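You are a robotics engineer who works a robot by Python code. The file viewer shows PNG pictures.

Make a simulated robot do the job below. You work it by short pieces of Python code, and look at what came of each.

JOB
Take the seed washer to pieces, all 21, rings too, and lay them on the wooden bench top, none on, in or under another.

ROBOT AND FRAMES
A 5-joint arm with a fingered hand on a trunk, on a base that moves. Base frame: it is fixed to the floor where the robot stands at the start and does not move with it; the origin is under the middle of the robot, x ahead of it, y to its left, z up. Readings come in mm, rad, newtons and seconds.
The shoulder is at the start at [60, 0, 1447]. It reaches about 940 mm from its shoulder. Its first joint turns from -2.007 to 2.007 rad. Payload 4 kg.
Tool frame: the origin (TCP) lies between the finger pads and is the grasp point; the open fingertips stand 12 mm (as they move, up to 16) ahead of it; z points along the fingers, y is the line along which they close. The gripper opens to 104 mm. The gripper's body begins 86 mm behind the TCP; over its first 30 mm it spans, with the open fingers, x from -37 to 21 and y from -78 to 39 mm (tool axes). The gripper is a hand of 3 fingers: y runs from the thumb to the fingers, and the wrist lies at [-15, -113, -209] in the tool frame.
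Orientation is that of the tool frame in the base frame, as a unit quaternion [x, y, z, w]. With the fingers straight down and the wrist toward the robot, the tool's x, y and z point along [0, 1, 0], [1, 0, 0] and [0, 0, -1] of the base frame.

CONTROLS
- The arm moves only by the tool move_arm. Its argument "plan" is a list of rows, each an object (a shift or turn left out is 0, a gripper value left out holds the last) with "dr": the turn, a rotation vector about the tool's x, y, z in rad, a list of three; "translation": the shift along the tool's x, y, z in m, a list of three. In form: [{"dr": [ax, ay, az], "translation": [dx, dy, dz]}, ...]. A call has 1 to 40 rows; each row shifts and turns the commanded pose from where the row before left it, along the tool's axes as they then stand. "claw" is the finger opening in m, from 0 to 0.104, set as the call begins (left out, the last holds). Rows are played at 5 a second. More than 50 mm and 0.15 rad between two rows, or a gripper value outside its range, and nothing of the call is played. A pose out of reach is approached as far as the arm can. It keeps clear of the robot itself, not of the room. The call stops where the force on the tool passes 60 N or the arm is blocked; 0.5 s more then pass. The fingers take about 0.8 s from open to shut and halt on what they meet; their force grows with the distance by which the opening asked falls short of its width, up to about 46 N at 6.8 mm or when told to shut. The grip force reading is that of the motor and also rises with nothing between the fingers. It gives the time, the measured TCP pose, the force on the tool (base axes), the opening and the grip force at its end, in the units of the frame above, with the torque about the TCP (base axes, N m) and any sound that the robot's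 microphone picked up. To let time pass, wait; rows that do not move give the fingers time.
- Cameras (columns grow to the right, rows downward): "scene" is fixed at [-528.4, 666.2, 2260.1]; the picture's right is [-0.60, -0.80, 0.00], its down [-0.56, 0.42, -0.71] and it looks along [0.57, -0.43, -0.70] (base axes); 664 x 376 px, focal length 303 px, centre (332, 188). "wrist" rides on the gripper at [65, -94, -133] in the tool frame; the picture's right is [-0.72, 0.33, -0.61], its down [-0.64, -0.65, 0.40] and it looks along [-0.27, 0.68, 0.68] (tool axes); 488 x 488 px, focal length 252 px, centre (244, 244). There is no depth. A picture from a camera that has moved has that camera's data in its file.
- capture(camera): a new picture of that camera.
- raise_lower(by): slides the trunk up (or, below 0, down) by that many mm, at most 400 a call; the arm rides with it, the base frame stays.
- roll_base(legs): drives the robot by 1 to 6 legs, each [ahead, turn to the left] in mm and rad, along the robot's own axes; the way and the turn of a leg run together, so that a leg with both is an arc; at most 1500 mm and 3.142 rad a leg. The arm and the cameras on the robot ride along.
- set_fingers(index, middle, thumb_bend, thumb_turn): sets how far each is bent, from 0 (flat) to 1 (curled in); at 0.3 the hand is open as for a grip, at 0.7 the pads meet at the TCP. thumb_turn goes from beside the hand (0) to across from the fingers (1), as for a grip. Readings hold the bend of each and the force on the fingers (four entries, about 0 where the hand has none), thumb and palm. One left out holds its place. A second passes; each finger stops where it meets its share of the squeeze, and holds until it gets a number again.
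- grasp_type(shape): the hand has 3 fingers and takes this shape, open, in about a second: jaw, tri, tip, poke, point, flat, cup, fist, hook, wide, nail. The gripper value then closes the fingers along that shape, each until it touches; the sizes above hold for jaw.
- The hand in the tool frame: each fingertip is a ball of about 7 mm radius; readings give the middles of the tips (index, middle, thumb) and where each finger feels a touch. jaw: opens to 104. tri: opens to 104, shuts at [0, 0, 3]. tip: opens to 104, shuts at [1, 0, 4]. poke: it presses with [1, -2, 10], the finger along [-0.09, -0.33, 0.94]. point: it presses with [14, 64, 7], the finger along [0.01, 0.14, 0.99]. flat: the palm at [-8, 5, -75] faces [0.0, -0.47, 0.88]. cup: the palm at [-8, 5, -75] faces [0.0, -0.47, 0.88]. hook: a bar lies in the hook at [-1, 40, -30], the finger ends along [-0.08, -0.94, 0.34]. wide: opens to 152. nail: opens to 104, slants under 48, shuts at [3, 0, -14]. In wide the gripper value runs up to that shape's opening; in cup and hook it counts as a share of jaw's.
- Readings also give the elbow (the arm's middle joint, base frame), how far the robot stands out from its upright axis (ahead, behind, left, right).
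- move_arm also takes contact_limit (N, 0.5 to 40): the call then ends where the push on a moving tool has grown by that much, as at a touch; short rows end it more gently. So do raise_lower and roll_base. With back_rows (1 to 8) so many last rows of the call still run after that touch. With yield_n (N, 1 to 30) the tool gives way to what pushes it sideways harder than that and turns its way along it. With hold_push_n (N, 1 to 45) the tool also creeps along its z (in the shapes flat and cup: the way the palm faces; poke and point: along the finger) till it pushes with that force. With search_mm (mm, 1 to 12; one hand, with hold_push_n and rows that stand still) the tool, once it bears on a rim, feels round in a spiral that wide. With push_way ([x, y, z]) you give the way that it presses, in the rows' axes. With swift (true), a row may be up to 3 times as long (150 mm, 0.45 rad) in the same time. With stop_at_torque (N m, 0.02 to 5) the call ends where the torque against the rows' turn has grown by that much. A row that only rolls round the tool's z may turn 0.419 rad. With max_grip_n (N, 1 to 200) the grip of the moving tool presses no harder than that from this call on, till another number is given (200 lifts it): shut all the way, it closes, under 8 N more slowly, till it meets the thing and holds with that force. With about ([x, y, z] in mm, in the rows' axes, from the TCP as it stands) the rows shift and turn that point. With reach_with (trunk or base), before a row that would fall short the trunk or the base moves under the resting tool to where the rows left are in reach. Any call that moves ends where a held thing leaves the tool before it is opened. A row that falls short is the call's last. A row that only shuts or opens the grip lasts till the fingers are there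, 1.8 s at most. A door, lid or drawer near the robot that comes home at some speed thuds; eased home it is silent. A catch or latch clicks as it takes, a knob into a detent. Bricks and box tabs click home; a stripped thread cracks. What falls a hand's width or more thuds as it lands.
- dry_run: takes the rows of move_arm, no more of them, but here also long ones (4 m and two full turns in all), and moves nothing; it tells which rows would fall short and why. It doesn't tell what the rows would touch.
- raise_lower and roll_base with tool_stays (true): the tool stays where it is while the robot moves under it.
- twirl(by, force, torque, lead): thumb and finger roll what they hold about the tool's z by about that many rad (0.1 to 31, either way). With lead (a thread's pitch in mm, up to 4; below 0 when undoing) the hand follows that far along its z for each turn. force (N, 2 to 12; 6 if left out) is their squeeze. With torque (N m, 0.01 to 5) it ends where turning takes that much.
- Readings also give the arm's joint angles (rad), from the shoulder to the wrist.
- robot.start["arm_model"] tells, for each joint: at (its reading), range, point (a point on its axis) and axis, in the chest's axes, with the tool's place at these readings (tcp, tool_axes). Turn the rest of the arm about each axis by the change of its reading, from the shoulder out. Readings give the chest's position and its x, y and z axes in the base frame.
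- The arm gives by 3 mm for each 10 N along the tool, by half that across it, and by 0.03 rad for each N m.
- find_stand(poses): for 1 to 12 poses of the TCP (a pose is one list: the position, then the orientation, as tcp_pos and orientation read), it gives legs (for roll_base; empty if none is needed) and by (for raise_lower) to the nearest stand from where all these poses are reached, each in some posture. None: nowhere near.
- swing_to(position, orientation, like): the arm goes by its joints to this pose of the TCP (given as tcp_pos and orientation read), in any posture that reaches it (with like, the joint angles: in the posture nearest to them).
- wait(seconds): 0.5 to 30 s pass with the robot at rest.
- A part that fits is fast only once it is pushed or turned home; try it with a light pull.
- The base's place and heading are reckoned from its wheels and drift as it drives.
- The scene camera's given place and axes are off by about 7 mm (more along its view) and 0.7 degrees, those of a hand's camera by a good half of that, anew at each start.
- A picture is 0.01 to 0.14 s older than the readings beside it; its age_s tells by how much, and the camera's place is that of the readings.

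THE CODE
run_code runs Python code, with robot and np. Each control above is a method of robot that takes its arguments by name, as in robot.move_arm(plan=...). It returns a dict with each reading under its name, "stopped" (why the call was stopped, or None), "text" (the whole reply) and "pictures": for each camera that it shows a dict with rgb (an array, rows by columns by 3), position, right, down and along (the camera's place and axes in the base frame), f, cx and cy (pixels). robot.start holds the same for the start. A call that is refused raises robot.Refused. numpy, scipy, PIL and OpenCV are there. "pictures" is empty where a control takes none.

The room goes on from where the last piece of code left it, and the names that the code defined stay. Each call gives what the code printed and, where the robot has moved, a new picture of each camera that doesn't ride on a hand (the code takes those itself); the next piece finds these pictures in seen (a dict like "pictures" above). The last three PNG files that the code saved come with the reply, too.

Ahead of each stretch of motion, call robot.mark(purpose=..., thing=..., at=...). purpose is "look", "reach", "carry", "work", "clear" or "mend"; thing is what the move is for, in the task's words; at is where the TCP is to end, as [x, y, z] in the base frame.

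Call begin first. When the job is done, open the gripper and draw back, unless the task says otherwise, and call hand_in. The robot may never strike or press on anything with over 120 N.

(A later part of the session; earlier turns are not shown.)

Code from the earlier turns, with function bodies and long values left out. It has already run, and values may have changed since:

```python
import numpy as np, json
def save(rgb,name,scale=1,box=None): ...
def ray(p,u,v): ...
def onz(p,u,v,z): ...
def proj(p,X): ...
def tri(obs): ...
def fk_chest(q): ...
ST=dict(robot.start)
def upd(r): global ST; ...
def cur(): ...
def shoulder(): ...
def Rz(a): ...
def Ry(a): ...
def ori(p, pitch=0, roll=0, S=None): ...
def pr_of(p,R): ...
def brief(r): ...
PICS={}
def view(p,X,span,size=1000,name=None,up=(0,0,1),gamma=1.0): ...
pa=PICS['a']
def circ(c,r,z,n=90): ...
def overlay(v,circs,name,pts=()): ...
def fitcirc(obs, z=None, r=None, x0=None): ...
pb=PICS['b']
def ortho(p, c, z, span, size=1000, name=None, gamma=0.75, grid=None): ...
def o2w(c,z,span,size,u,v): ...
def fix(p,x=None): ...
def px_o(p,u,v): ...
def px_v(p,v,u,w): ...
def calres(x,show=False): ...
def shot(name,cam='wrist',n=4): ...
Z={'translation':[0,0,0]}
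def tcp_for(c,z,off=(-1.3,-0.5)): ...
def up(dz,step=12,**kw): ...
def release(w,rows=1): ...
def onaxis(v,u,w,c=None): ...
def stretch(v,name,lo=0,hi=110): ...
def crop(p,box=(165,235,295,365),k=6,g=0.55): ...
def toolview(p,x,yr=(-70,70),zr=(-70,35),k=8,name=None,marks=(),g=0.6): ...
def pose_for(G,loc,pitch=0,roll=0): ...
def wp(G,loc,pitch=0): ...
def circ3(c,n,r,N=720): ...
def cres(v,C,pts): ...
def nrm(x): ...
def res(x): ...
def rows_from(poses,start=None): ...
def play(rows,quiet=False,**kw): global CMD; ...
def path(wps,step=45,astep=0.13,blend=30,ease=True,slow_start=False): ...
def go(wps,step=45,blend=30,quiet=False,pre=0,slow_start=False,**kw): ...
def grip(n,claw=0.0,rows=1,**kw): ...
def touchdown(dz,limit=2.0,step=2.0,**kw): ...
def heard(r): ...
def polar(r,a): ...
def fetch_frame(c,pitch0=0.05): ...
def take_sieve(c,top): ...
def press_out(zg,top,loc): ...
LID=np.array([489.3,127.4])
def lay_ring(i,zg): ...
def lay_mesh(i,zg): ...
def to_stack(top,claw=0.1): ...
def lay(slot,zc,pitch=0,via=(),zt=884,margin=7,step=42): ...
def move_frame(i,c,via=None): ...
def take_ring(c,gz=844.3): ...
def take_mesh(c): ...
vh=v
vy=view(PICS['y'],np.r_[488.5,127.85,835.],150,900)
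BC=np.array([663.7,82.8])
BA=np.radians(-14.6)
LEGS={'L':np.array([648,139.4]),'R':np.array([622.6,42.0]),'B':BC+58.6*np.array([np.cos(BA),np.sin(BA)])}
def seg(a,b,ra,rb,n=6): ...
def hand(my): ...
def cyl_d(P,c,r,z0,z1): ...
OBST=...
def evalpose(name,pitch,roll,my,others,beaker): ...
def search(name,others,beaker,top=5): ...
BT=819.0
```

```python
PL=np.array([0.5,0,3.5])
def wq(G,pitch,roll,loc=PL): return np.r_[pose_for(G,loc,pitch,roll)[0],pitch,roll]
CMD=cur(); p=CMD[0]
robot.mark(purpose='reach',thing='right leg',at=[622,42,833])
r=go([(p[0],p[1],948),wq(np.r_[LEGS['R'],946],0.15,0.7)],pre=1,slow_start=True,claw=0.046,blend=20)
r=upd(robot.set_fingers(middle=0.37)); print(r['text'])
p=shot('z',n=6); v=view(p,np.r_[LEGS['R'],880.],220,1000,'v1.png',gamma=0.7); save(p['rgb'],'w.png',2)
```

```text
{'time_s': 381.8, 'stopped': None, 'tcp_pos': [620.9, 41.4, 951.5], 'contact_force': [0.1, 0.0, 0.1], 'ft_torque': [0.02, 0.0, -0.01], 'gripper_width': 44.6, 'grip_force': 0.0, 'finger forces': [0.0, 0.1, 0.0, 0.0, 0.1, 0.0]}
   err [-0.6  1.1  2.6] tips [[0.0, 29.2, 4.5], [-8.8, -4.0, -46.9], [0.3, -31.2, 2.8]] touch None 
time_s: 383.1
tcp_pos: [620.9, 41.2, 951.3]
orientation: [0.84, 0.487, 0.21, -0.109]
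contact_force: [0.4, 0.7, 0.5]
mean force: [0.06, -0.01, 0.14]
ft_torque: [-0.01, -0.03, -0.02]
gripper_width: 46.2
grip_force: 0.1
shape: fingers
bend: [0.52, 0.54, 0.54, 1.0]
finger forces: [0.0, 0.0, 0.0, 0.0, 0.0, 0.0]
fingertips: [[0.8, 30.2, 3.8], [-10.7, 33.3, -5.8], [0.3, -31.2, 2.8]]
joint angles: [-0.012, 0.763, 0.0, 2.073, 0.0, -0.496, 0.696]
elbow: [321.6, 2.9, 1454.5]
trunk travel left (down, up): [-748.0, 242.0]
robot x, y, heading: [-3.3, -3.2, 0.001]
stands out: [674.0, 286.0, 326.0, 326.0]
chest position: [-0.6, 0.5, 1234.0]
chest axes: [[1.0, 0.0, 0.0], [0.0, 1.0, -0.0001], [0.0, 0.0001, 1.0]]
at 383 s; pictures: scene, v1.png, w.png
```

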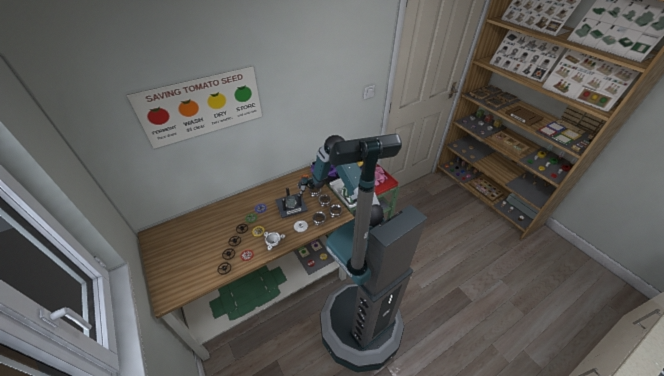

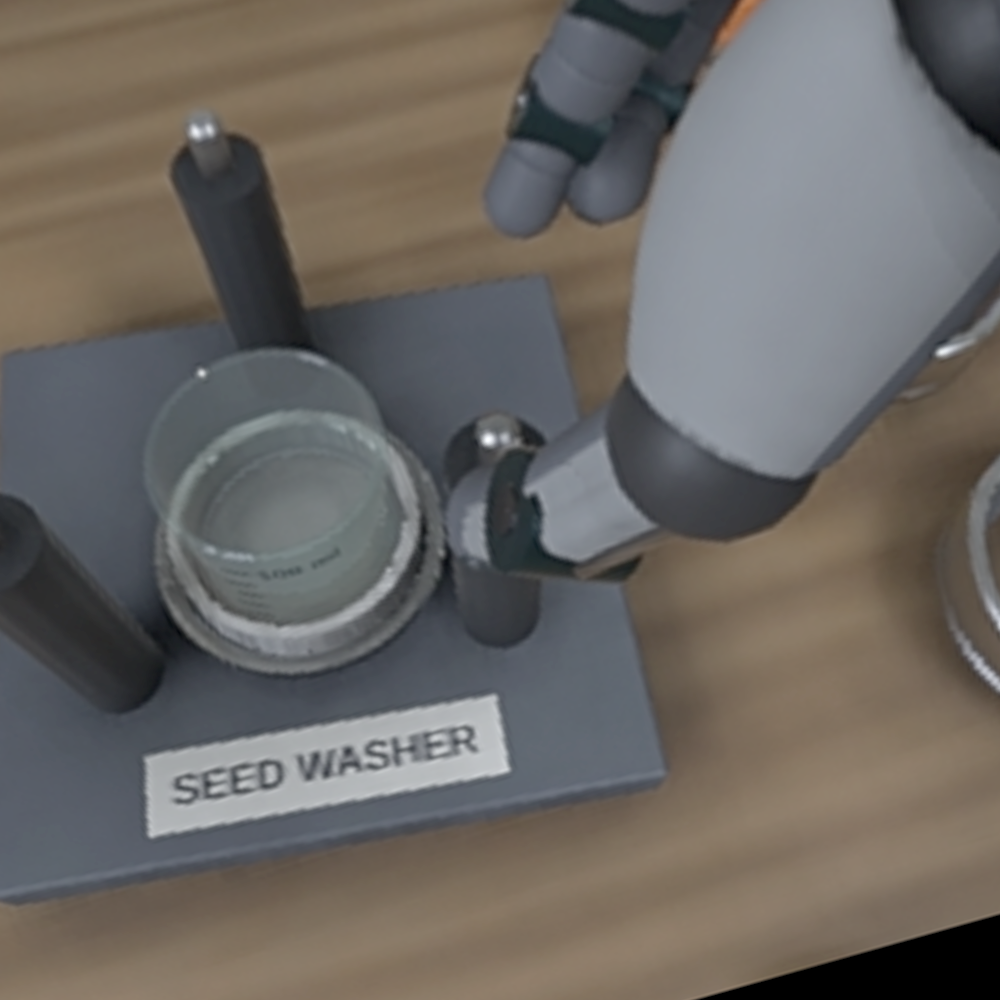

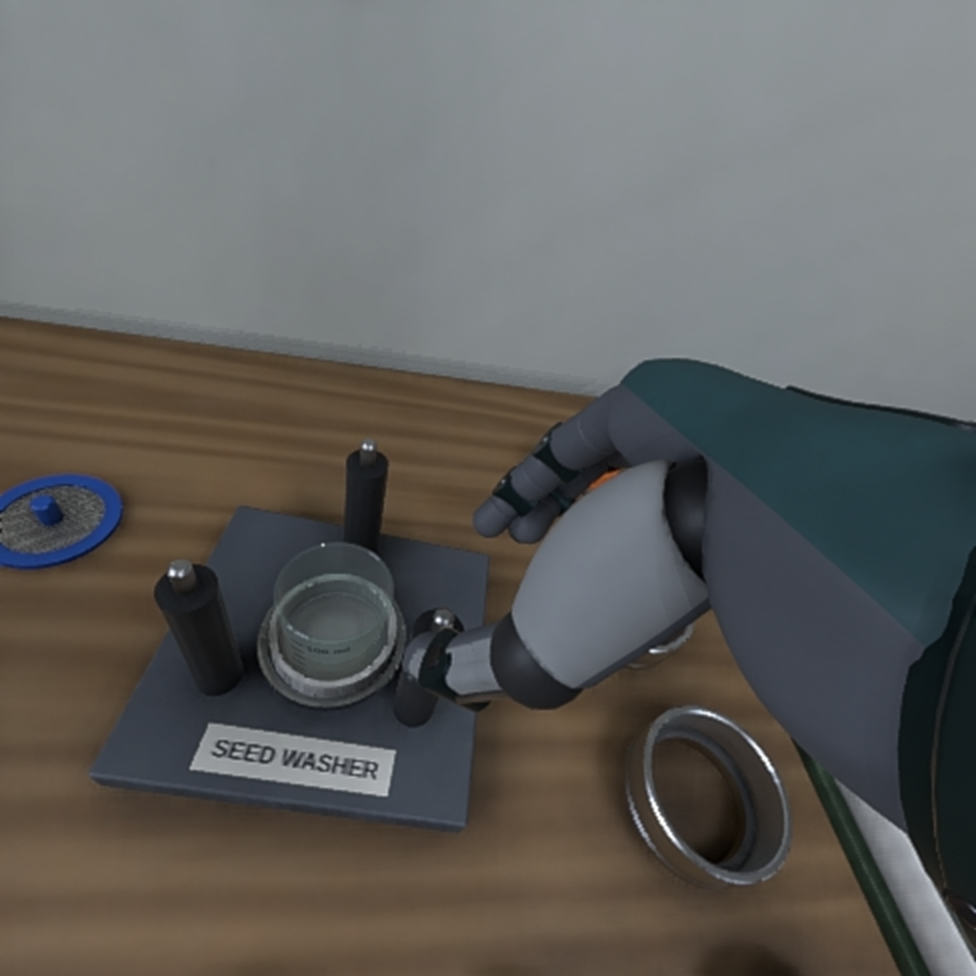

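```python
r=upd(robot.wait(seconds=0.5)); print(r['bend'],r['fingertips'])
p=shot('R0',n=6); v=view(p,np.r_[LEGS['R'],880.],220,1000,'v1.png',gamma=0.7)
print('R top',fitcirc([(v,[(444,468),(460,430),(535,428)])],z=904.5,r=10.8,x0=[622,42,11,904.5]),'pin',onz(v,498,432,917),'foot',fitcirc([(v,[(461,615),(500,646),(540,612)])],z=819,r=10.8,x0=[622,42,11,819])[0])
print('B top',fitcirc([(v,[(171,168),(265,162),(222,203),(240,136)])],z=904.5)[0],onz(v,204,128,917))
print('corners',[onz(v,*u,819) for u in [(548,277),(666,772),(3,352)]])
print('beaker rim',fitcirc([(v,[(145,460),(388,448),(275,348),(262,562),(175,530),(350,380),(180,385)])],z=875),onaxis(v,266,455,BC))
print('collar',fitcirc([(v,[(168,525),(424,520),(297,409),(293,641)])],z=834),'seat',fitcirc([(v,[(155,555),(446,545),(293,672),(200,643),(400,630)])],z=822))
```

```text
[0.52, 0.4, 0.52, 1.0] [[0.1, 30.3, 4.5], [-10.3, 46.9, 3.9], [0.3, -31.2, 2.8]]
R top (array([619.4,  43.8,  10.8, 904.5]), array([-0.,  0., -0.])) pin [619.4  43.9 917. ] foot [620.2  43.   10.8 819. ]
B top [715.7  69.7  10.6 904.5] [715.5  69.9 917. ]
corners [array([713.3, -17. , 819. ]), array([562.8,  23.9, 819. ]), array([758. , 144.3, 819. ])]
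beaker rim (array([659.2,  84.5,  27.6, 875. ]), array([ 0.1, -0.6, -0.4, -0.3,  0.5,  1.1, -0.5])) [663.7  84.7 865.3]
collar (array([660.6,  83.7,  33.8, 834. ]), array([ 0.,  0., -0., -0.])) seat (array([662.5,  83.6,  40. , 822. ]), array([ 0. ,  0. ,  0.1, -0.1, -0.1]))
at 384 s; pictures: scene, v1.png
```

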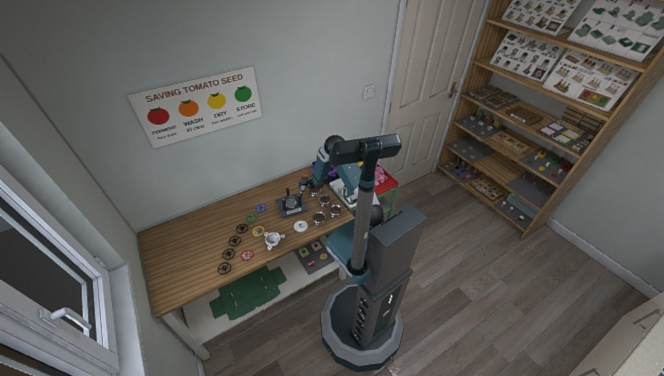

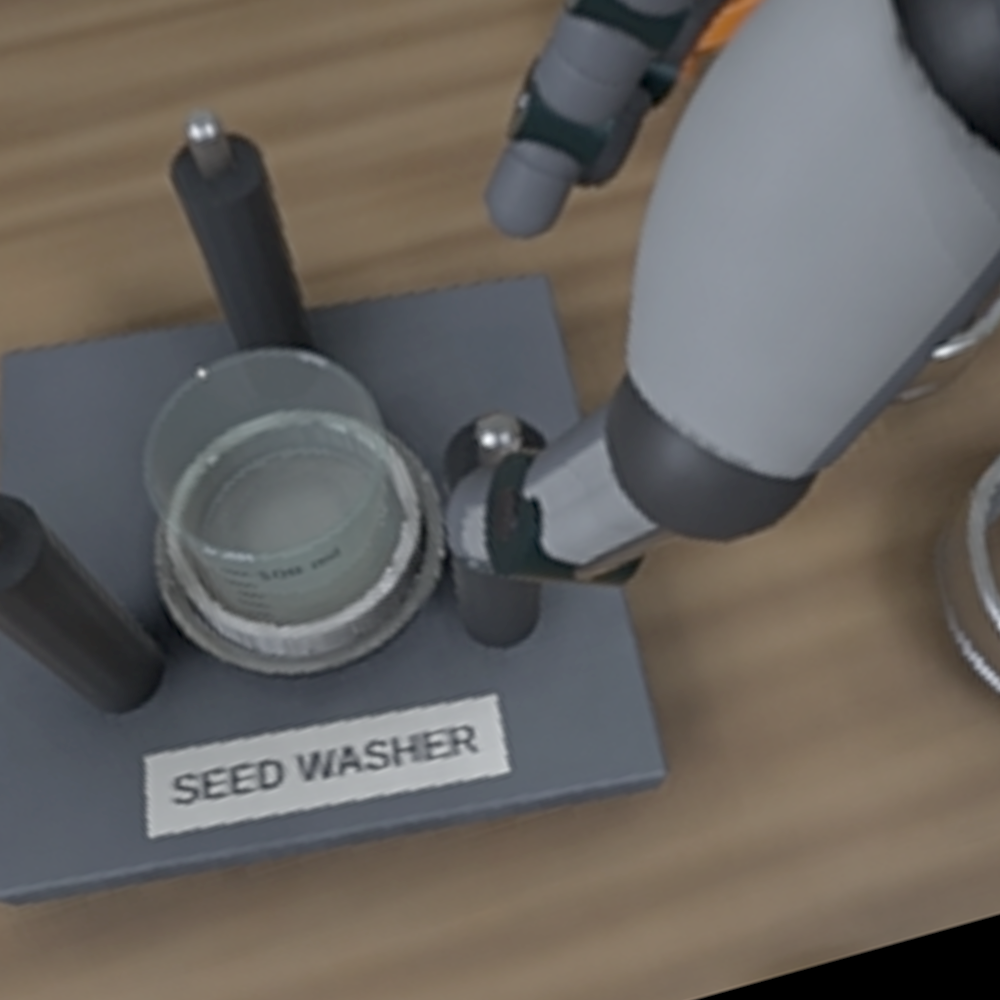

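```python
LEGS['R']=np.array([620.2,43.2]); LEGS['B']=np.array([716.5,69.5]); BC=np.array([661.5,84.0])
def state(r=None):
    r=r or ST; p,R=cur(); T=[p+R@np.array(t) for t in r['fingertips']]
    print('G',p+R@PL,'pr',np.round(pr_of(p,R),3).tolist(),'F',r.get('mean force',r['contact_force']),'ff',r['finger forces'],'tips',[np.round(t,1).tolist() for t in T],heard(r))
r=go([wq(np.r_[LEGS['R'],925],0.15,0.7),wq(np.r_[LEGS['R'],880],0.15,0.7)],step=22,quiet=True); state()
r=go([wq(np.r_[LEGS['R'],842],0.15,0.7)],step=6,contact_limit=3,quiet=True); state()
if not r['stopped']: r=touchdown(18,limit=3,step=1.5); state()
p=shot('z',n=6); v=view(p,np.r_[LEGS['R'],850.],170,1000,'v1.png',gamma=0.6)
```

```text
G [620.3  43.  881. ] pr [0.151, 0.698] F [0.0, 0.2, 0.2] ff [0.1, 0.0, 0.0, 0.1, 0.0, 0.0] tips [[646.5, 27.8, 880.4], [658.5, 9.3, 876.2], [593.0, 58.2, 881.0]] []
G [620.   45.3 841.7] pr [0.15, 0.702] F [0.7, -0.1, -0.2] ff [0.1, 0.0, 0.0, 0.0, 0.0, 0.1] tips [[646.2, 30.1, 841.1], [658.2, 11.6, 836.8], [592.7, 60.5, 841.8]] []
{'time_s': 389.4, 'stopped': "stopped in row 9: the force on the tool changed by as much as was asked; the commanded pose now lies on the row's line, as far along as the tool got", 'tcp_pos': [620.2, 40.1, 837.6], 'contact_force': [0.0, 1.2, 2.6], 'ft_torque': [-0.07, -0.11, 0.06], 'gripper_width': 46.0, 'grip_force': 1.3, 'finger forces': [0.1, 3.1, 0.1, 0.0, 0.0, 0.0]}
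   err [ 1.2 -2.1 10.8] tips [[0.1, 30.3, 4.5], [-13.2, 50.7, 3.4], [0.3, -31.2, 2.8]] touch [None, [-16.7, 51.4, 11.5], None] 
G [621.3  41.8 834.7] pr [0.154, 0.696] F [0.0, 1.2, 2.6] ff [0.1, 3.1, 0.1, 0.0, 0.0, 0.0] tips [[647.5, 26.7, 834.3], [659.0, 5.7, 829.6], [594.1, 57.1, 834.6]] []
at 389 s; pictures: scene, v1.png
```

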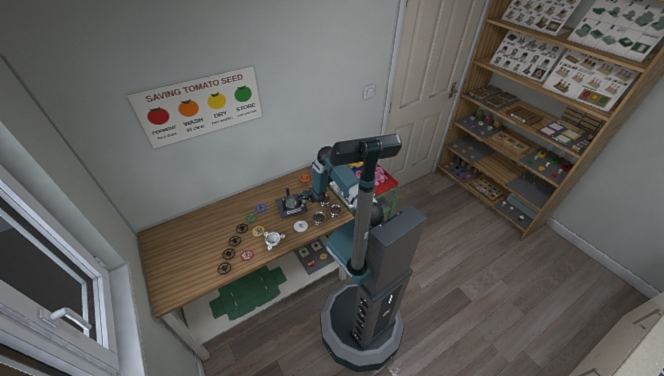

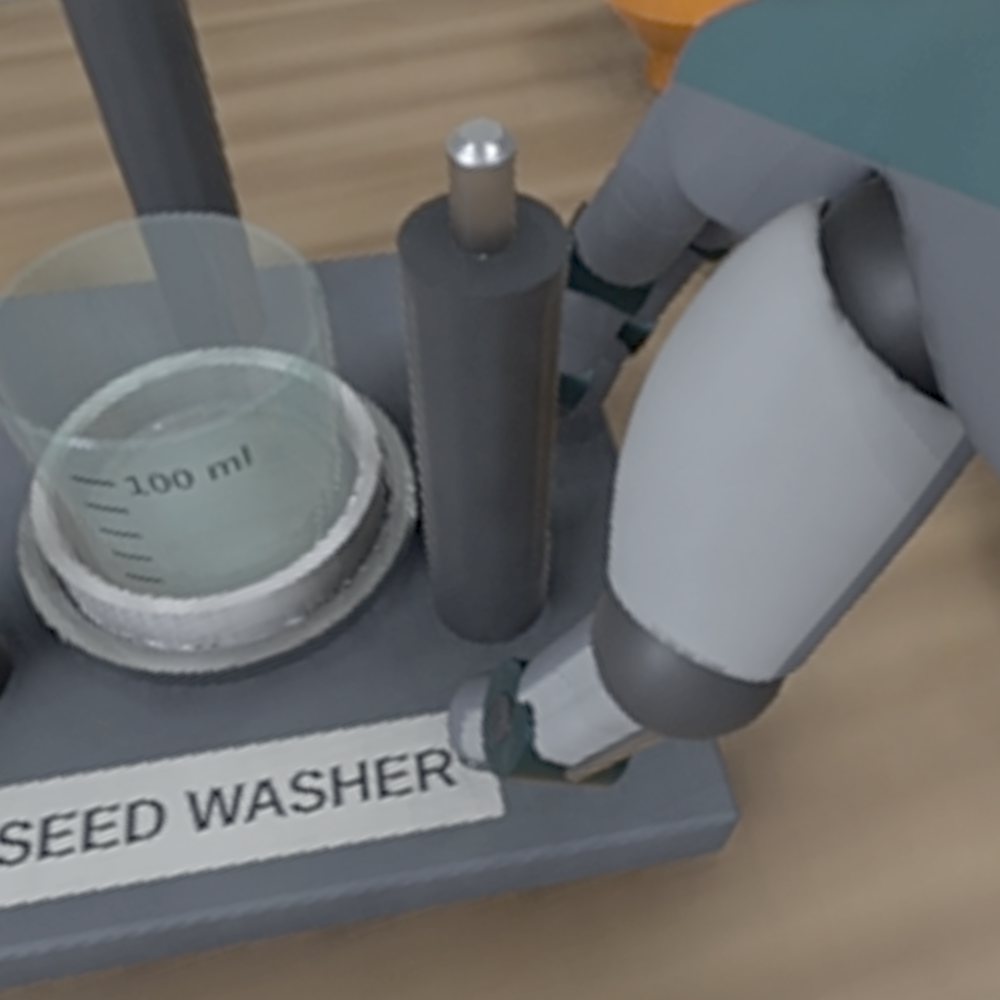

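```python
f=fitcirc([(v,[(397,243),(569,243),(483,296),(440,197),(527,199)])],z=904.5); f2=fitcirc([(v,[(432,595),(490,641),(549,595)])],z=821,r=10.8,x0=[622,42,11,819])[0]; print(f,f2)
G0=np.array([620.6,45.0,834.3])
poses=[pose_for(G0+[0,-1.5,1.2],PL,0.15,0.7),pose_for(G0+[0,0,1.2],PL,0.15,0.7),pose_for(G0,PL,0.15,0.7)]
r=play(rows_from(poses),quiet=True); state()
robot.mark(purpose='work',thing='right leg, levered out of the base',at=[620,44,846])
r=upd(robot.set_fingers(index=0.75,thumb_bend=0.75)); state()
r=upd(robot.wait(seconds=0.6)); state(); print(r['bend'],r['fingertips'],r['touch'])
p=shot('z',n=6); v=view(p,np.r_[LEGS['R'],850.],170,1000,'v1.png',gamma=0.6)
```

```text
(array([620.4,  45.5,  10.7, 904.5]), array([-0.1, -0.2,  0.2, -0. ,  0.2])) [620.8  44.9  10.8 821. ]
G [619.9  46.8 833.4] pr [0.149, 0.705] F [0.4, 1.0, 3.0] ff [0.0, 3.0, 0.0, 0.1, 0.0, 0.0] tips [[646.1, 31.6, 832.8], [658.0, 13.1, 829.4], [592.6, 62.0, 833.5]] []
G [619.6  46.6 833.8] pr [0.149, 0.707] F [0.71, 1.5, 4.5] ff [19.4, 1.0, 0.0, 0.0, 22.9, 0.0] tips [[637.9, 46.4, 836.9], [659.2, 12.5, 829.0], [611.3, 55.0, 834.8]] []
G [619.6  46.6 833.8] pr [0.149, 0.707] F [-0.59, -0.06, 3.91] ff [19.2, 1.3, 0.0, 0.0, 22.6, 0.1] tips [[637.9, 46.4, 836.9], [659.2, 12.5, 829.0], [611.3, 55.0, 834.8]] []
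[0.62, 0.37, 0.69, 1.0] [[9.9, 16.0, 5.1], [-10.4, 51.3, 4.0], [3.8, -11.4, 4.0]] [[6.8, 12.3, 4.2], [-14.7, 52.2, 12.2], [3.2, -6.5, 3.6]]
at 392 s; pictures: scene, v1.png
```

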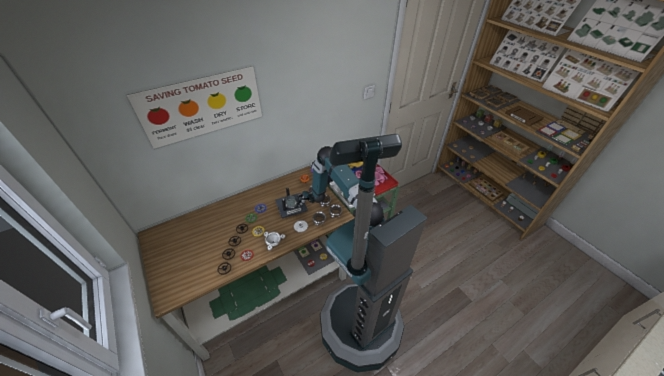

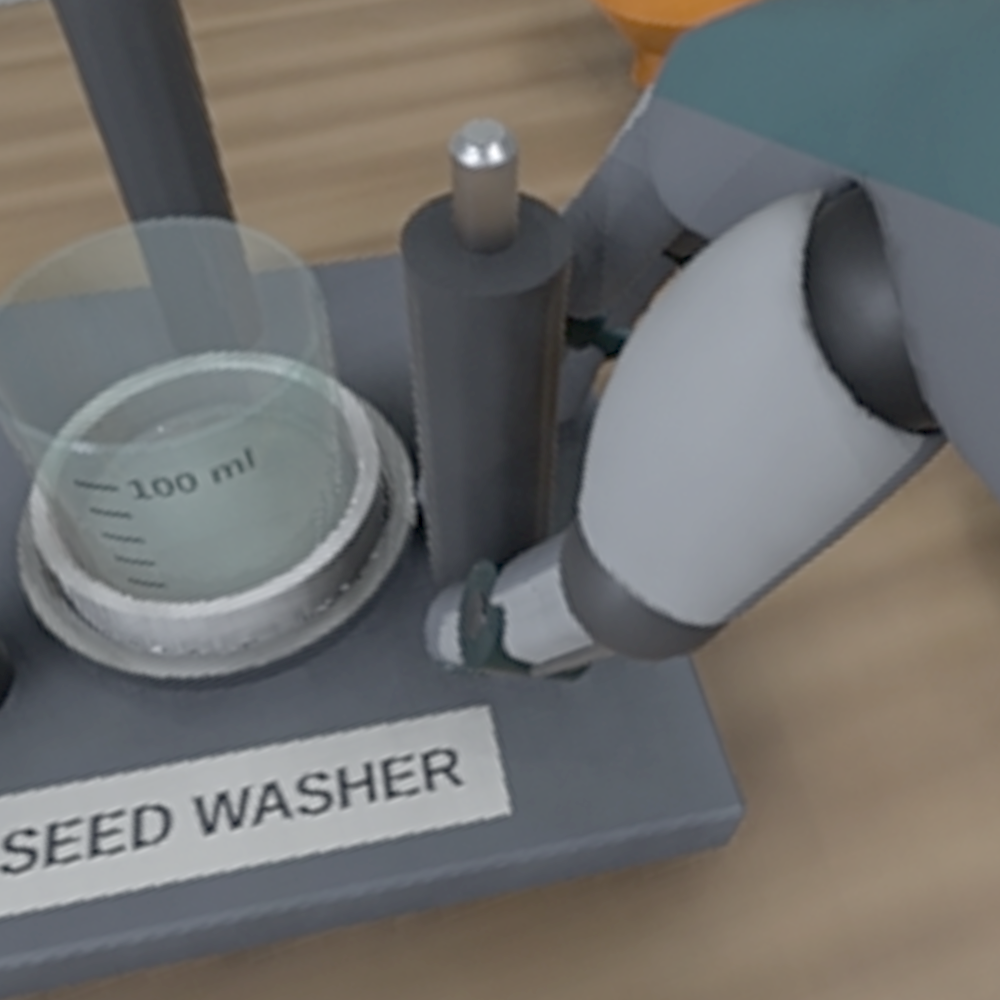

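```python
r=upd(robot.set_fingers(index=0.55,thumb_bend=0.56)); state(); print(r['fingertips'])
PL=np.array([3.2,0.5,3.5]); CL=np.array([620.7,45.1])
G0=np.r_[CL,835.0]
p,R=CMD; Gc=p+R@PL; print(Gc)
poses=[pose_for(Gc*0.6+G0*0.4+[0,0,1.5],PL,0.15,0.7),pose_for(G0+[0,0,1.5],PL,0.15,0.7),pose_for(G0,PL,0.15,0.7)]
r=play(rows_from(poses),quiet=True); state(); print(r['fingertips'])
```

```text
G [620.4  46.8 833.6] pr [0.152, 0.701] F [0.35, 0.57, 3.53] ff [0.0, 2.5, 0.0, 0.1, 0.0, 0.0] tips [[647.2, 40.6, 837.8], [658.5, 12.2, 829.9], [595.3, 61.3, 834.9]] []
[[9.4, 26.4, 3.9], [-11.3, 50.2, 2.5], [1.4, -29.0, 2.0]]
[622.2  46.8 835.6]
G [619.8  45.9 834. ] pr [0.156, 0.698] F [0.8, 1.4, 3.3] ff [0.1, 2.7, 0.1, 0.0, 0.1, 0.1] tips [[645.0, 37.9, 837.0], [656.5, 7.3, 829.2], [594.4, 59.3, 833.3]] []
[[9.4, 26.4, 3.9], [-12.8, 51.5, 1.8], [2.2, -28.2, 3.1]]
at 395 s; pictures: scene
```

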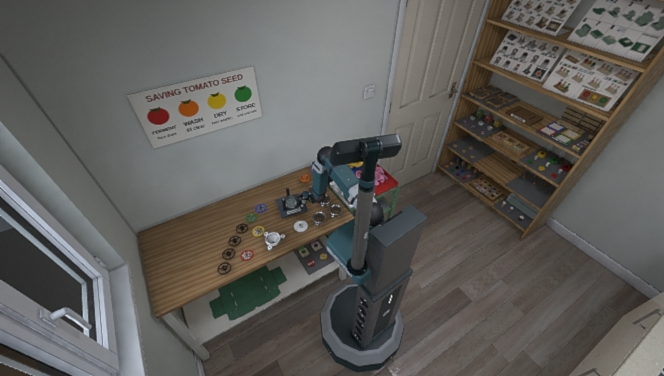

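```python
PL=np.array([5.8,0.5,3.5]); PT0,RL0=0.13,0.6
def g_for(mz,pitch,roll,mtip=(-11.5,50.8,3.3)):
    R=pose_for(np.r_[CL,835],PL,pitch,roll)[1]; m=R@(np.array(mtip)-PL); return np.r_[CL,mz-m[2]],m
G0,m=g_for(829.0,PT0,RL0); print(G0,m,G0+m)
p,R=CMD; Gc=p+R@PL
poses=[pose_for(Gc*0.7+G0*0.3+[0,0,1.8],PL,0.145,0.67),pose_for(G0+[0,0,2],PL,PT0,RL0+0.02),pose_for(G0+[0,0,1],PL,PT0,RL0),pose_for(G0,PL,PT0,RL0)]
r=play(rows_from(poses),quiet=True); state(); print(r['fingertips'])
p,R=cur(); a,b=[p+R@np.array(r['fingertips'][i]) for i in (2,0)]; d=(b-a)[:2]/np.linalg.norm((b-a)[:2]); off=d[0]*(CL-a[:2])[1]-d[1]*(CL-a[:2])[0]; print('off',off)
if abs(off)<2:
    r=upd(robot.set_fingers(index=0.75,thumb_bend=0.75)); state(); print(r['bend'],r['fingertips'],r['touch'])
p=shot('lev0',n=6); v=view(p,np.r_[LEGS['R'],850.],170,1000,'v1.png',gamma=0.6)
```

```text
[620.7  45.1 834. ] [ 38.3 -36.6  -5. ] [659.    8.5 829. ]
G [620.   45.2 832.9] pr [0.129, 0.603] F [-1.5, -2.7, 4.3] ff [0.1, 4.1, 0.0, 0.0, 0.0, 0.1] tips [[644.8, 36.9, 834.7], [659.1, -1.1, 829.4], [592.8, 54.7, 831.0]] []
[[9.4, 26.4, 3.9], [-18.5, 55.9, -1.4], [2.2, -28.2, 3.1]]
off -0.04637181947923885
G [616.2  45.4 834.8] pr [0.13, 0.597] F [-1.37, -1.11, 4.17] ff [22.9, 9.0, 0.0, 0.1, 26.5, 0.1] tips [[634.7, 35.9, 834.3], [652.3, 11.2, 829.8], [608.1, 41.6, 831.7]] []
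[0.59, 0.4, 0.73, 1.0] [[5.0, 21.2, 4.4], [-10.4, 47.7, 3.6], [-1.7, -5.2, 3.4]] [[5.9, 17.6, 4.2], [-15.7, 48.7, 12.0], [0.8, -1.6, 4.2]]
at 397 s; pictures: scene, v1.png
```

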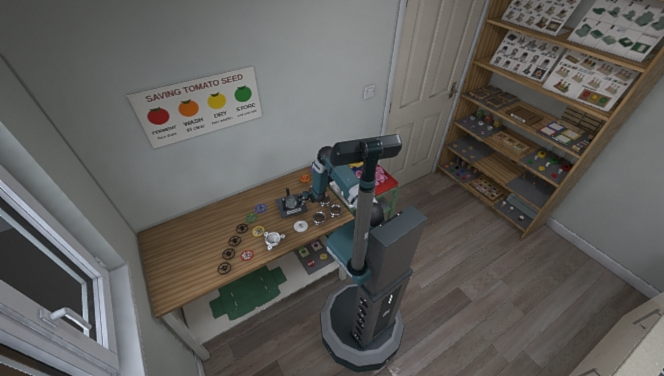

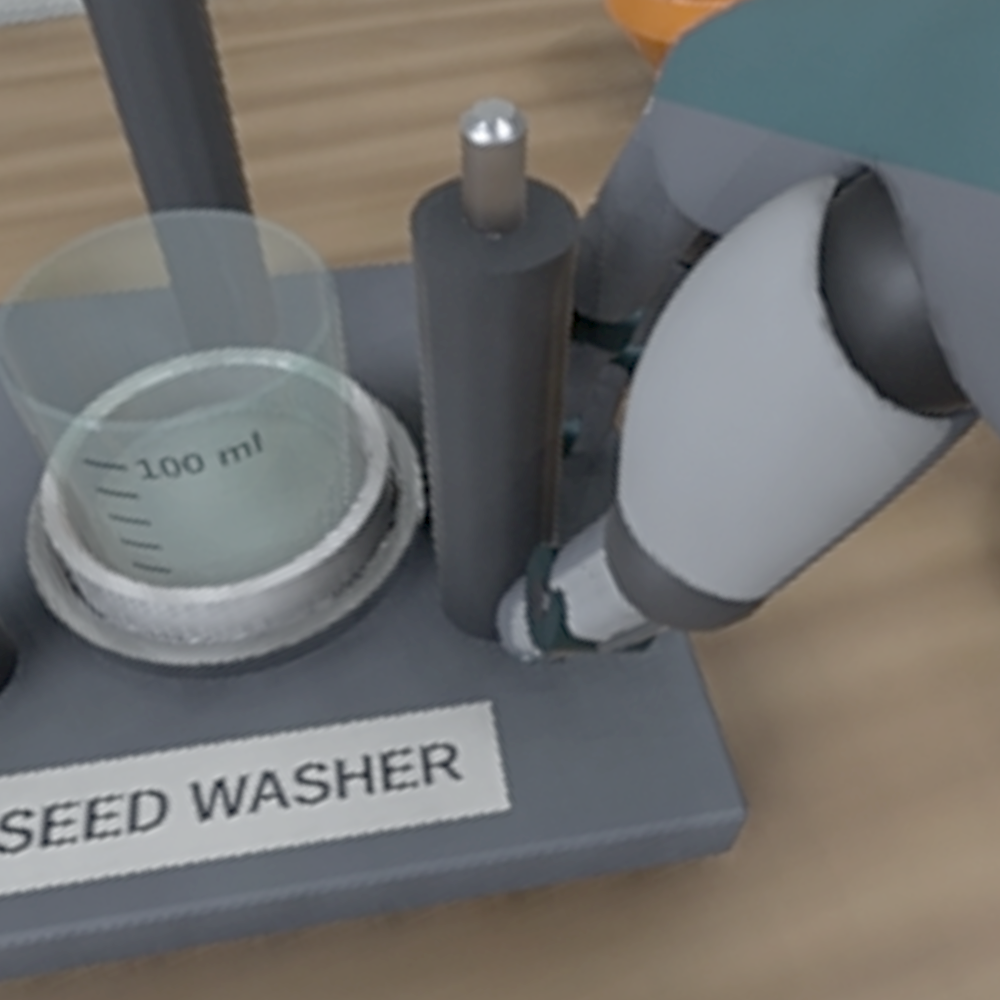

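```python
def lever(dp,dz,n=3,lat=(0,0),**kw):
    p,R=CMD; pt,rl=pr_of(p,R); G=p+R@PL
    poses=[pose_for(G+np.r_[np.array(lat)*i/n,dz*i/n],PL,pt-dp*i/n,rl) for i in range(1,n+1)]
    global_cmd=poses[-1]
    r=play(rows_from(poses),quiet=True,**kw)
    if not r['stopped']: globals()['CMD']=global_cmd
    state(r); print('     T',r['ft_torque'],r['fingertips']); return r
print(CMD[0]+CMD[1]@PL)
for i in range(3):
    r=lever(0.06,0.9,lat=(0.3,0.8))
    if heard(r) or r['stopped'] or r['finger forces'][0]<8 or r['finger forces'][1]>30: break
p=shot('lev1',n=6); v=view(p,np.r_[LEGS['R'],850.],170,1000,'v1.png',gamma=0.6)
```

```text
[620.7  45.1 834. ]
G [621.4  42.6 831.8] pr [0.091, 0.59] F [2.9, -1.4, -0.3] ff [16.4, 14.8, 0.0, 0.0, 20.9, 0.1] tips [[634.5, 35.4, 831.2], [662.1, 6.1, 827.2], [607.0, 40.9, 830.3]] []
     T [-0.5, -0.79, 0.12] [[4.9, 15.4, 3.8], [-9.9, 53.1, 2.2], [-2.0, -11.7, 2.0]]
G [622.2  39.6 837.2] pr [0.031, 0.58] F [4.3, -6.9, 6.8] ff [14.2, 18.2, 0.0, 0.0, 16.7, 0.0] tips [[634.0, 32.5, 835.7], [646.9, 6.3, 828.1], [609.8, 33.0, 837.4]] []
     T [-0.58, -0.64, 0.18] [[4.3, 14.3, 3.8], [-14.8, 37.6, 3.6], [-4.9, -7.8, -0.2]]
G [623.5  39.7 838.6] pr [-0.029, 0.579] F [4.3, -7.8, 8.4] ff [13.9, 20.0, 0.0, 0.0, 16.4, 0.0] tips [[634.9, 33.5, 837.2], [646.6, 5.9, 828.2], [611.1, 33.1, 839.5]] []
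     T [-0.57, -0.71, 0.21] [[5.2, 13.6, 3.3], [-15.7, 36.9, 3.3], [-4.9, -7.8, -0.2]]
at 401 s; pictures: scene, v1.png
```

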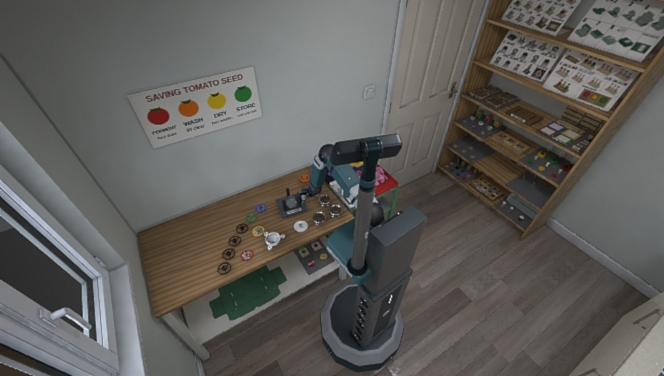

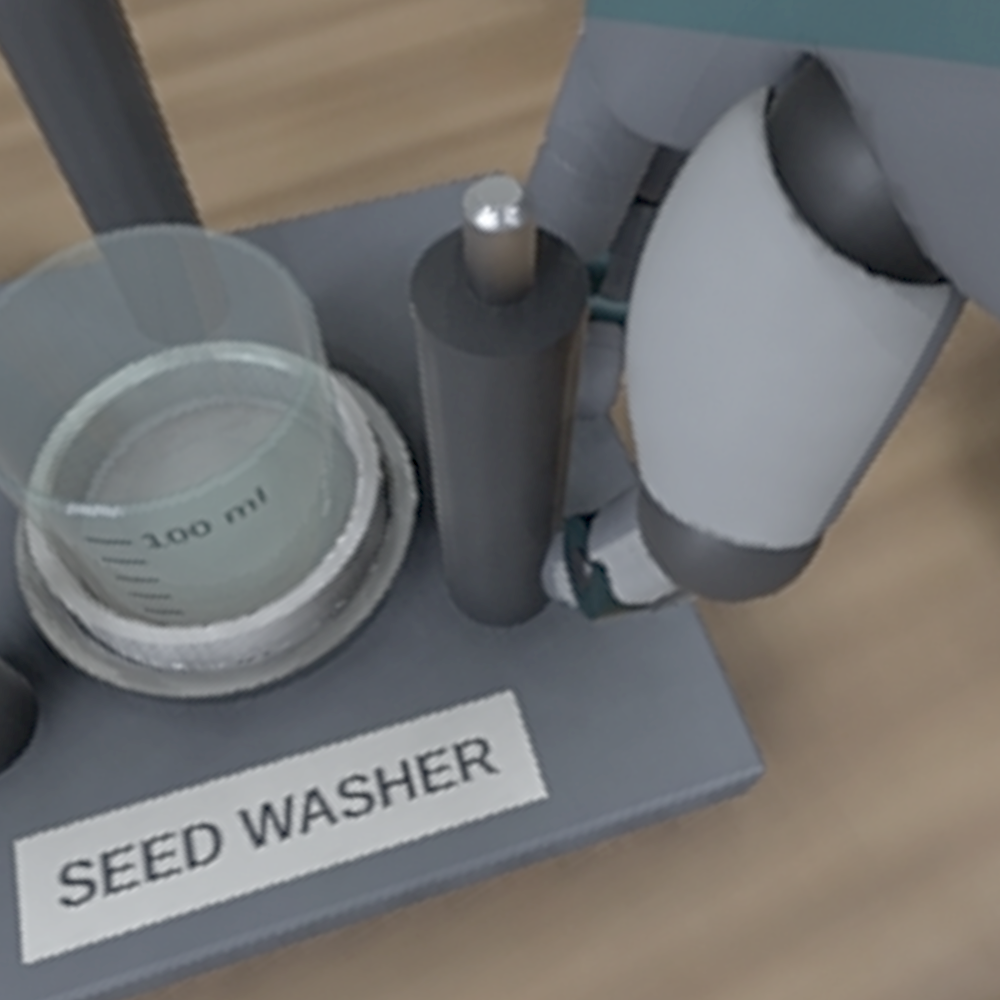

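```python
f=fitcirc([(v,[(411,292),(588,290),(500,356),(450,236),(550,234)])],z=904.5); print(f)
robot.mark(purpose='mend',thing='right leg, new grip',at=[620,44,834])
r=upd(robot.set_fingers(index=0.5,thumb_bend=0.5)); state()
PL=np.array([-2.3,-0.5,3.5])
CMD=cur()
r=go([wq(np.r_[CL,842],0.12,0.6,PL)],step=10,quiet=True); state()
r=upd(robot.grasp_type(shape='jaw')); state()
p=shot('z',n=6); v=view(p,np.r_[LEGS['R'],850.],170,1000,'v1.png',gamma=0.6)
```

```text
(array([619.6,  43.6,  10.6, 904.5]), array([-0.2, -0.1,  0.1,  0.2, -0. ]))
G [621.2  47.9 835.4] pr [-0.05, 0.603] F [0.38, -1.46, 4.41] ff [0.0, 1.5, 0.0, 0.0, 0.0, 0.0] tips [[649.9, 32.7, 830.8], [684.3, 6.6, 828.6], [586.9, 49.8, 836.1]] []
G [620.1  45.6 841.3] pr [0.117, 0.606] F [0.0, -1.2, 0.3] ff [0.0, 0.1, 0.0, 0.0, 0.1, 0.0] tips [[653.3, 36.9, 844.7], [693.2, 5.3, 849.5], [588.7, 53.2, 839.5]] []
G [620.2  45.4 841.4] pr [0.117, 0.606] F [-0.5, -0.2, 0.6] ff [0.0, 0.0, 0.1, 0.1, 0.1, 0.0] tips [[675.2, 27.3, 846.1], [671.3, 12.2, 838.4], [568.4, 71.3, 843.0]] []
at 404 s; pictures: scene, v1.png
```

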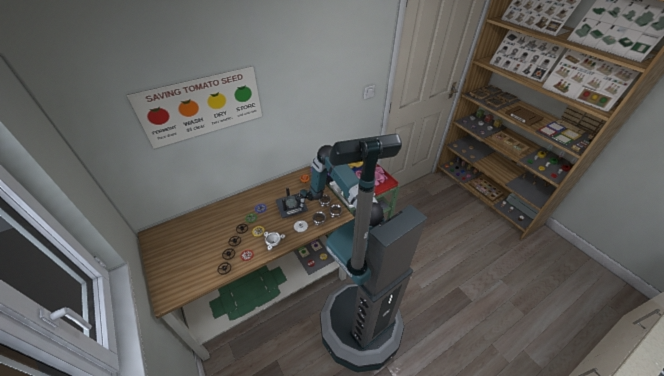

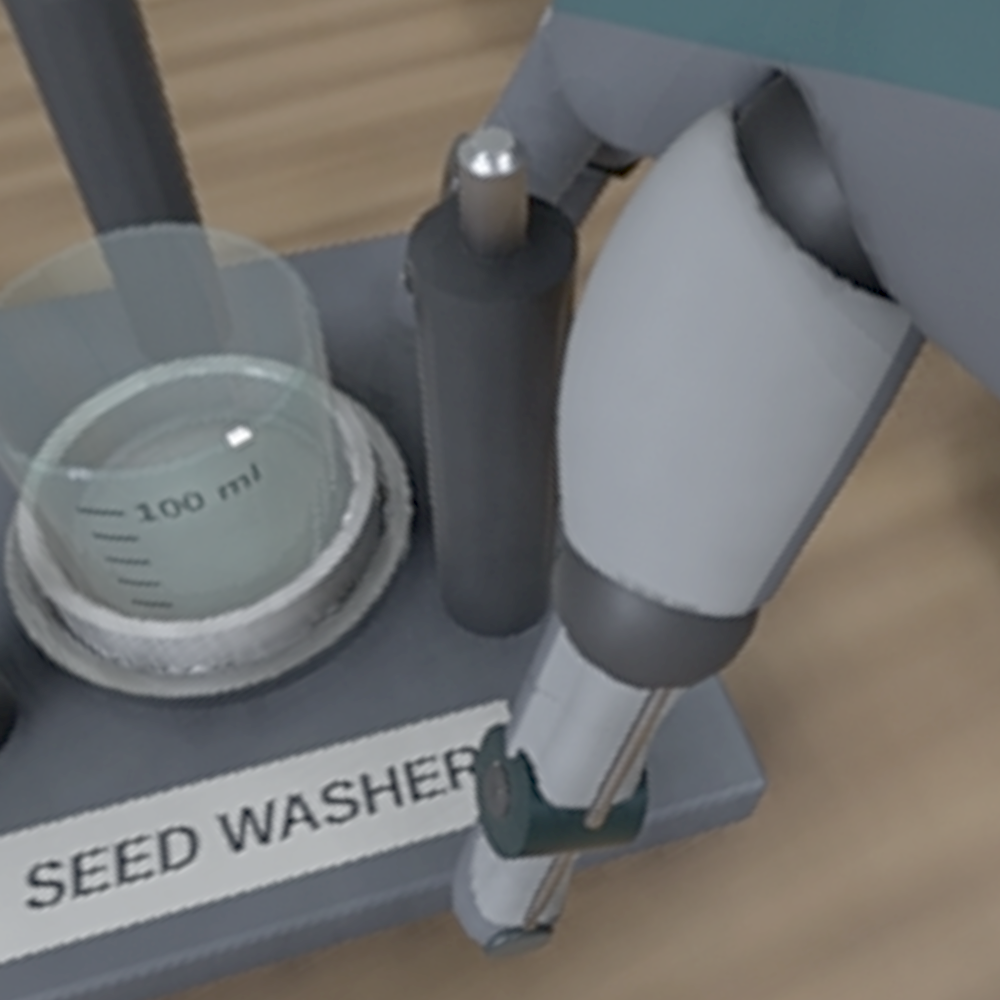

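```python
f=fitcirc([(v,[(408,250),(579,250),(493,303),(445,200),(535,198)])],z=904.5)[0]; print(f)
CL=f[:2]
r=play(rows_from([pose_for(np.r_[CL,839],PL,0.12,0.6)]*7),claw=0.021,quiet=True); state(); print(r['fingertips'])
r=touchdown(12,limit=3,step=1.5); state()
```

```text
[621.3  43.5  10.9 904.5]
G [621.3  45.5 839. ] pr [0.116, 0.606] F [0.25, -0.07, 0.0] ff [0.1, 0.4, 0.0, 0.0, 0.0, 0.0] tips [[640.7, 45.0, 842.1], [634.0, 31.1, 835.7], [607.4, 54.2, 839.6]] []
[[6.1, 17.3, 4.0], [-10.6, 17.1, 3.9], [-0.3, -16.8, 3.4]]
{'time_s': 407.8, 'stopped': "stopped in row 7: the force on the tool changed by as much as was asked; the commanded pose now lies on the row's line, as far along as the tool got", 'tcp_pos': [622.7, 45.1, 835.9], 'contact_force': [0.7, -0.6, 1.1], 'ft_torque': [-0.03, 0.03, 0.01], 'gripper_width': 20.3, 'grip_force': 0.1, 'finger forces': [0.0, 1.0, 0.0, 0.1, 0.0, 0.0]}
   err [0.7 0.4 4.8] tips [[6.1, 17.3, 4.0], [-10.6, 17.1, 3.9], [0.0, -18.5, 3.0]] touch [None, [-15.3, 15.3, 12.3], None] 
G [622.   44.6 831.8] pr [0.118, 0.604] F [0.7, -0.6, 1.1] ff [0.0, 1.0, 0.0, 0.1, 0.0, 0.0] tips [[641.4, 44.0, 835.0], [634.7, 30.2, 828.5], [606.6, 54.2, 832.8]] []
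at 408 s; pictures: scene
```

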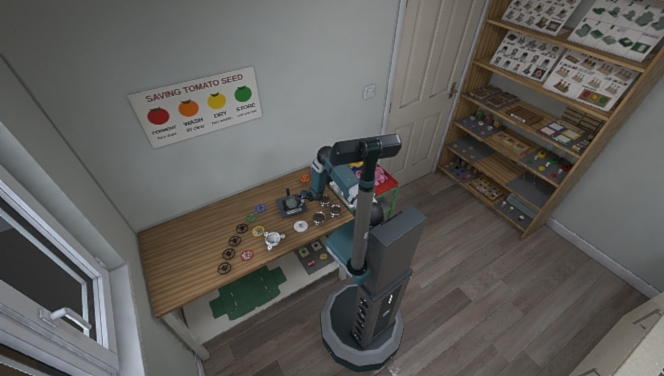

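```python
robot.mark(purpose='work',thing='right leg, levered out of the base',at=[621,44,842])
r=lever(0,-6,n=3)
r=play([Z]*3,claw=0.0,max_grip_n=200,quiet=True); state(); print(r['ft_torque'],r['fingertips'],r['touch'],r['grip_force'])
p=shot('z',n=6); v=view(p,np.r_[LEGS['R'],850.],170,1000,'v1.png',gamma=0.6)
```

```text
G [622.7  44.  830.6] pr [0.127, 0.601] F [2.2, 0.6, 9.0] ff [0.0, 9.4, 0.0, 0.1, 0.0, 0.0] tips [[642.1, 43.5, 833.9], [634.4, 29.6, 828.8], [607.3, 53.5, 831.4]] []
     T [-0.18, -0.13, 0.05] [[6.1, 17.3, 4.0], [-10.5, 16.2, 2.4], [0.0, -18.5, 3.0]]
G [624.4  42.1 831.3] pr [0.131, 0.596] F [3.45, -0.71, 10.34] ff [0.3, 12.3, 0.1, 0.0, 1.1, 0.1] tips [[639.5, 43.1, 834.9], [633.0, 28.8, 828.2], [607.2, 52.0, 832.6]] []
[-0.2, -0.16, 0.06] [[5.8, 12.8, 3.5], [-11.3, 12.9, 3.5], [-0.1, -20.2, 2.3]] [None, [-14.1, 10.4, 10.4], [0.8, -12.5, 1.6]] 15.1
at 410 s; pictures: scene, v1.png
```

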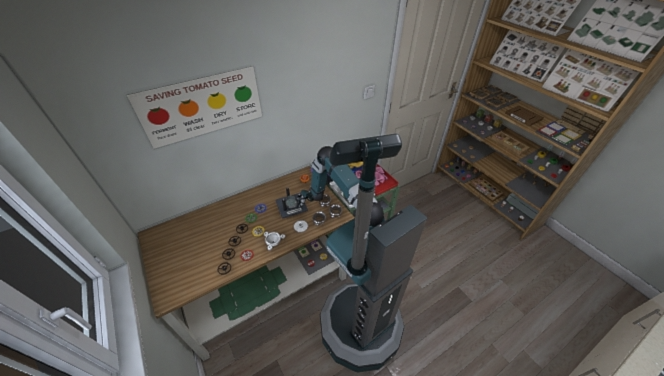

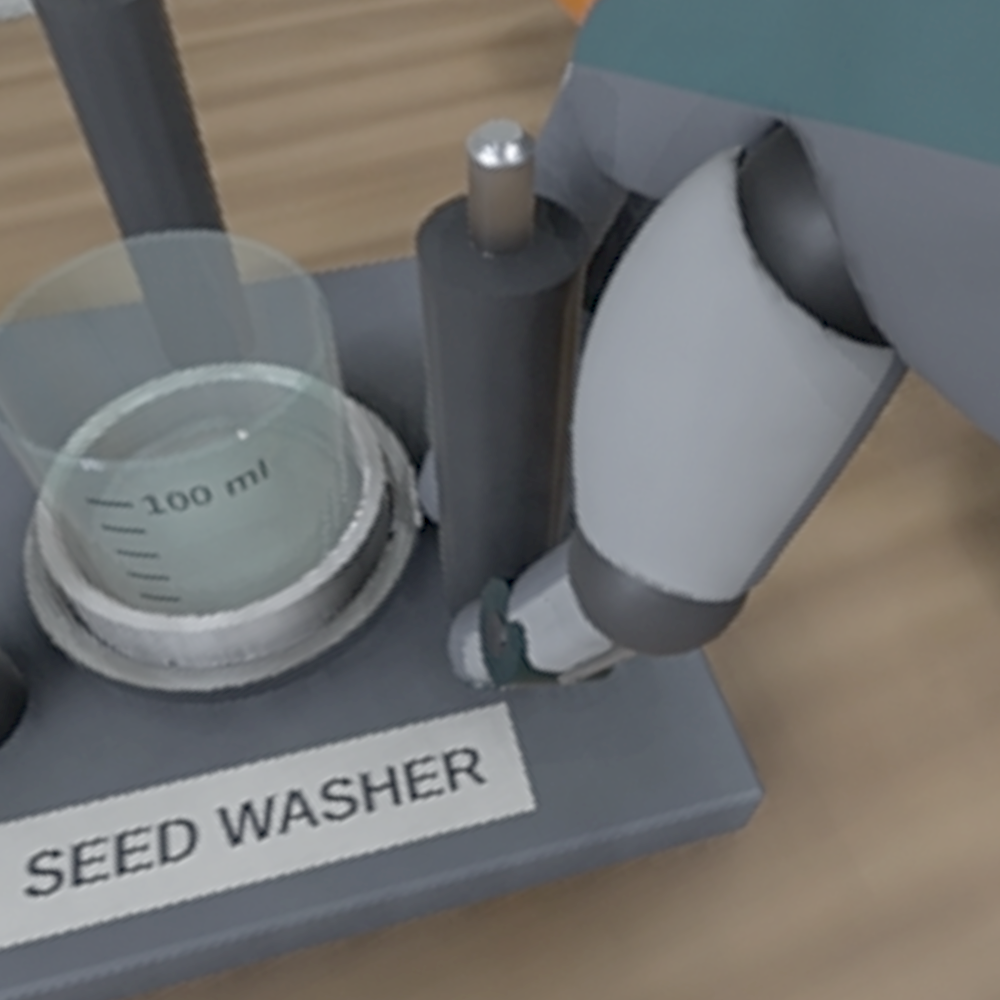

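```python
r=upd(robot.wait(seconds=0.8)); state(); print(r['ft_torque'],r['fingertips'],r['touch'],r['grip_force'],r['bend'])
```

```text
G [623.4  44.9 830.5] pr [0.133, 0.596] F [3.46, 2.35, 8.66] ff [23.0, 28.4, 0.0, 0.0, 44.2, 0.0] tips [[636.9, 48.1, 835.0], [628.6, 29.1, 827.6], [610.6, 51.9, 831.7]] []
[-0.31, -0.22, 0.14] [[7.4, 10.5, 3.1], [-14.6, 10.9, 1.8], [-0.8, -15.0, 2.2]] [[4.0, 8.5, 1.8], [-15.4, 6.3, 7.0], [-1.3, -10.9, 0.3]] 46.2 [0.69, 0.69, 0.63, 1.0]
at 411 s; pictures: scene
```

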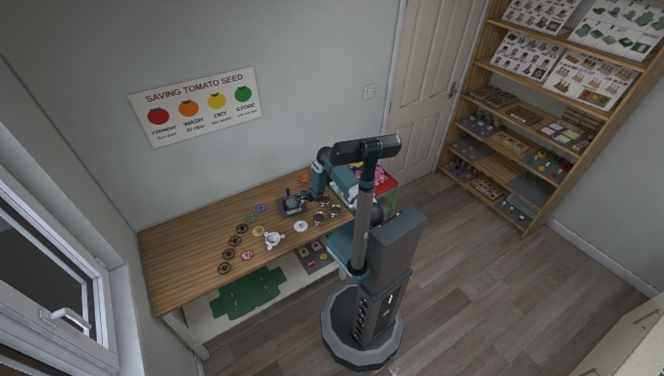

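```python
FL_=np.array([-15.5,10.5,8.0])
def rock(dp,dr,dz,n=3,lat=(0,0),**kw):
    p,R=CMD; pt,rl=pr_of(p,R); G=p+R@FL_
    poses=[pose_for(G+np.r_[np.array(lat)*i/n,dz*i/n],FL_,pt+dp*i/n,rl+dr*i/n) for i in range(1,n+1)]
    r=play(rows_from(poses),quiet=True,**kw)
    if not r['stopped']: globals()['CMD']=poses[-1]
    state(r); print('     T',r['ft_torque'],r['fingertips'],r['touch']); return r
for i in range(4):
    F=np.array(ST.get('mean force',ST['contact_force']))
    dz=float(np.clip((F[2]+2)*0.35,-2,3.5))
    r=rock(-0.06,0.09,dz,lat=np.clip(F[:2]*0.3,-1.5,1.5))
    if heard(r) or r['stopped'] or r['finger forces'][4]<20: break
p=shot('lev2',n=6); v=view(p,np.r_[LEGS['R'],850.],170,1000,'v1.png',gamma=0.6)
```

```text
G [625.   41.9 830.4] pr [0.068, 0.67] F [1.3, 7.7, 1.2] ff [23.9, 33.4, 0.0, 0.1, 46.9, 0.0] tips [[636.9, 44.7, 834.1], [627.8, 25.6, 827.6], [610.5, 49.6, 831.8]] []
     T [-0.44, -0.27, 0.06] [[6.9, 8.4, 3.1], [-15.0, 10.0, 0.4], [-2.3, -16.9, 2.7]] [[4.3, 4.7, 1.9], [-14.6, 6.8, 7.5], [-1.8, -12.9, 0.4]]
G [624.2  41.7 831.8] pr [0.011, 0.756] F [1.3, 5.9, -1.9] ff [24.8, 37.4, 0.0, 0.0, 49.5, 0.1] tips [[634.6, 43.8, 835.2], [626.8, 25.7, 827.2], [607.6, 48.1, 834.6]] []
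     T [-0.44, -0.35, 0.07] [[6.2, 6.6, 2.8], [-14.6, 10.8, 1.4], [-5.4, -18.1, 1.4]] [[4.5, 4.4, 2.5], [-14.5, 8.0, 7.4], [-4.6, -14.2, 2.3]]
G [626.2  38.3 831.9] pr [-0.052, 0.852] F [-5.4, -5.3, -2.8] ff [25.6, 25.9, 0.0, 0.0, 46.4, 0.0] tips [[636.3, 39.2, 834.2], [633.8, 26.9, 827.9], [609.8, 43.8, 834.2]] []
     T [-0.2, -0.27, -0.09] [[5.5, 6.3, 3.1], [-6.8, 13.0, 2.8], [-7.9, -17.0, 2.1]] [[2.8, 3.2, 2.0], [-8.5, 9.8, 5.0], [-6.7, -12.6, 2.5]]
G [628.3  40.1 836.4] pr [-0.079, 0.933] F [-4.3, 2.6, 7.5] ff [15.8, 80.3, 0.0, 0.0, 53.8, 0.1] tips [[631.7, 42.9, 843.7], [633.9, 24.4, 828.5], [613.8, 44.1, 840.2]] []
     T [-0.56, -1.52, 0.38] [[4.8, -1.6, -1.1], [-11.3, 15.6, 3.4], [-8.1, -14.5, 0.3]] [[1.9, 0.7, -6.5], [-16.3, 15.2, 9.3], [-8.3, -10.5, -1.1]]
at 415 s; pictures: scene, v1.png
```

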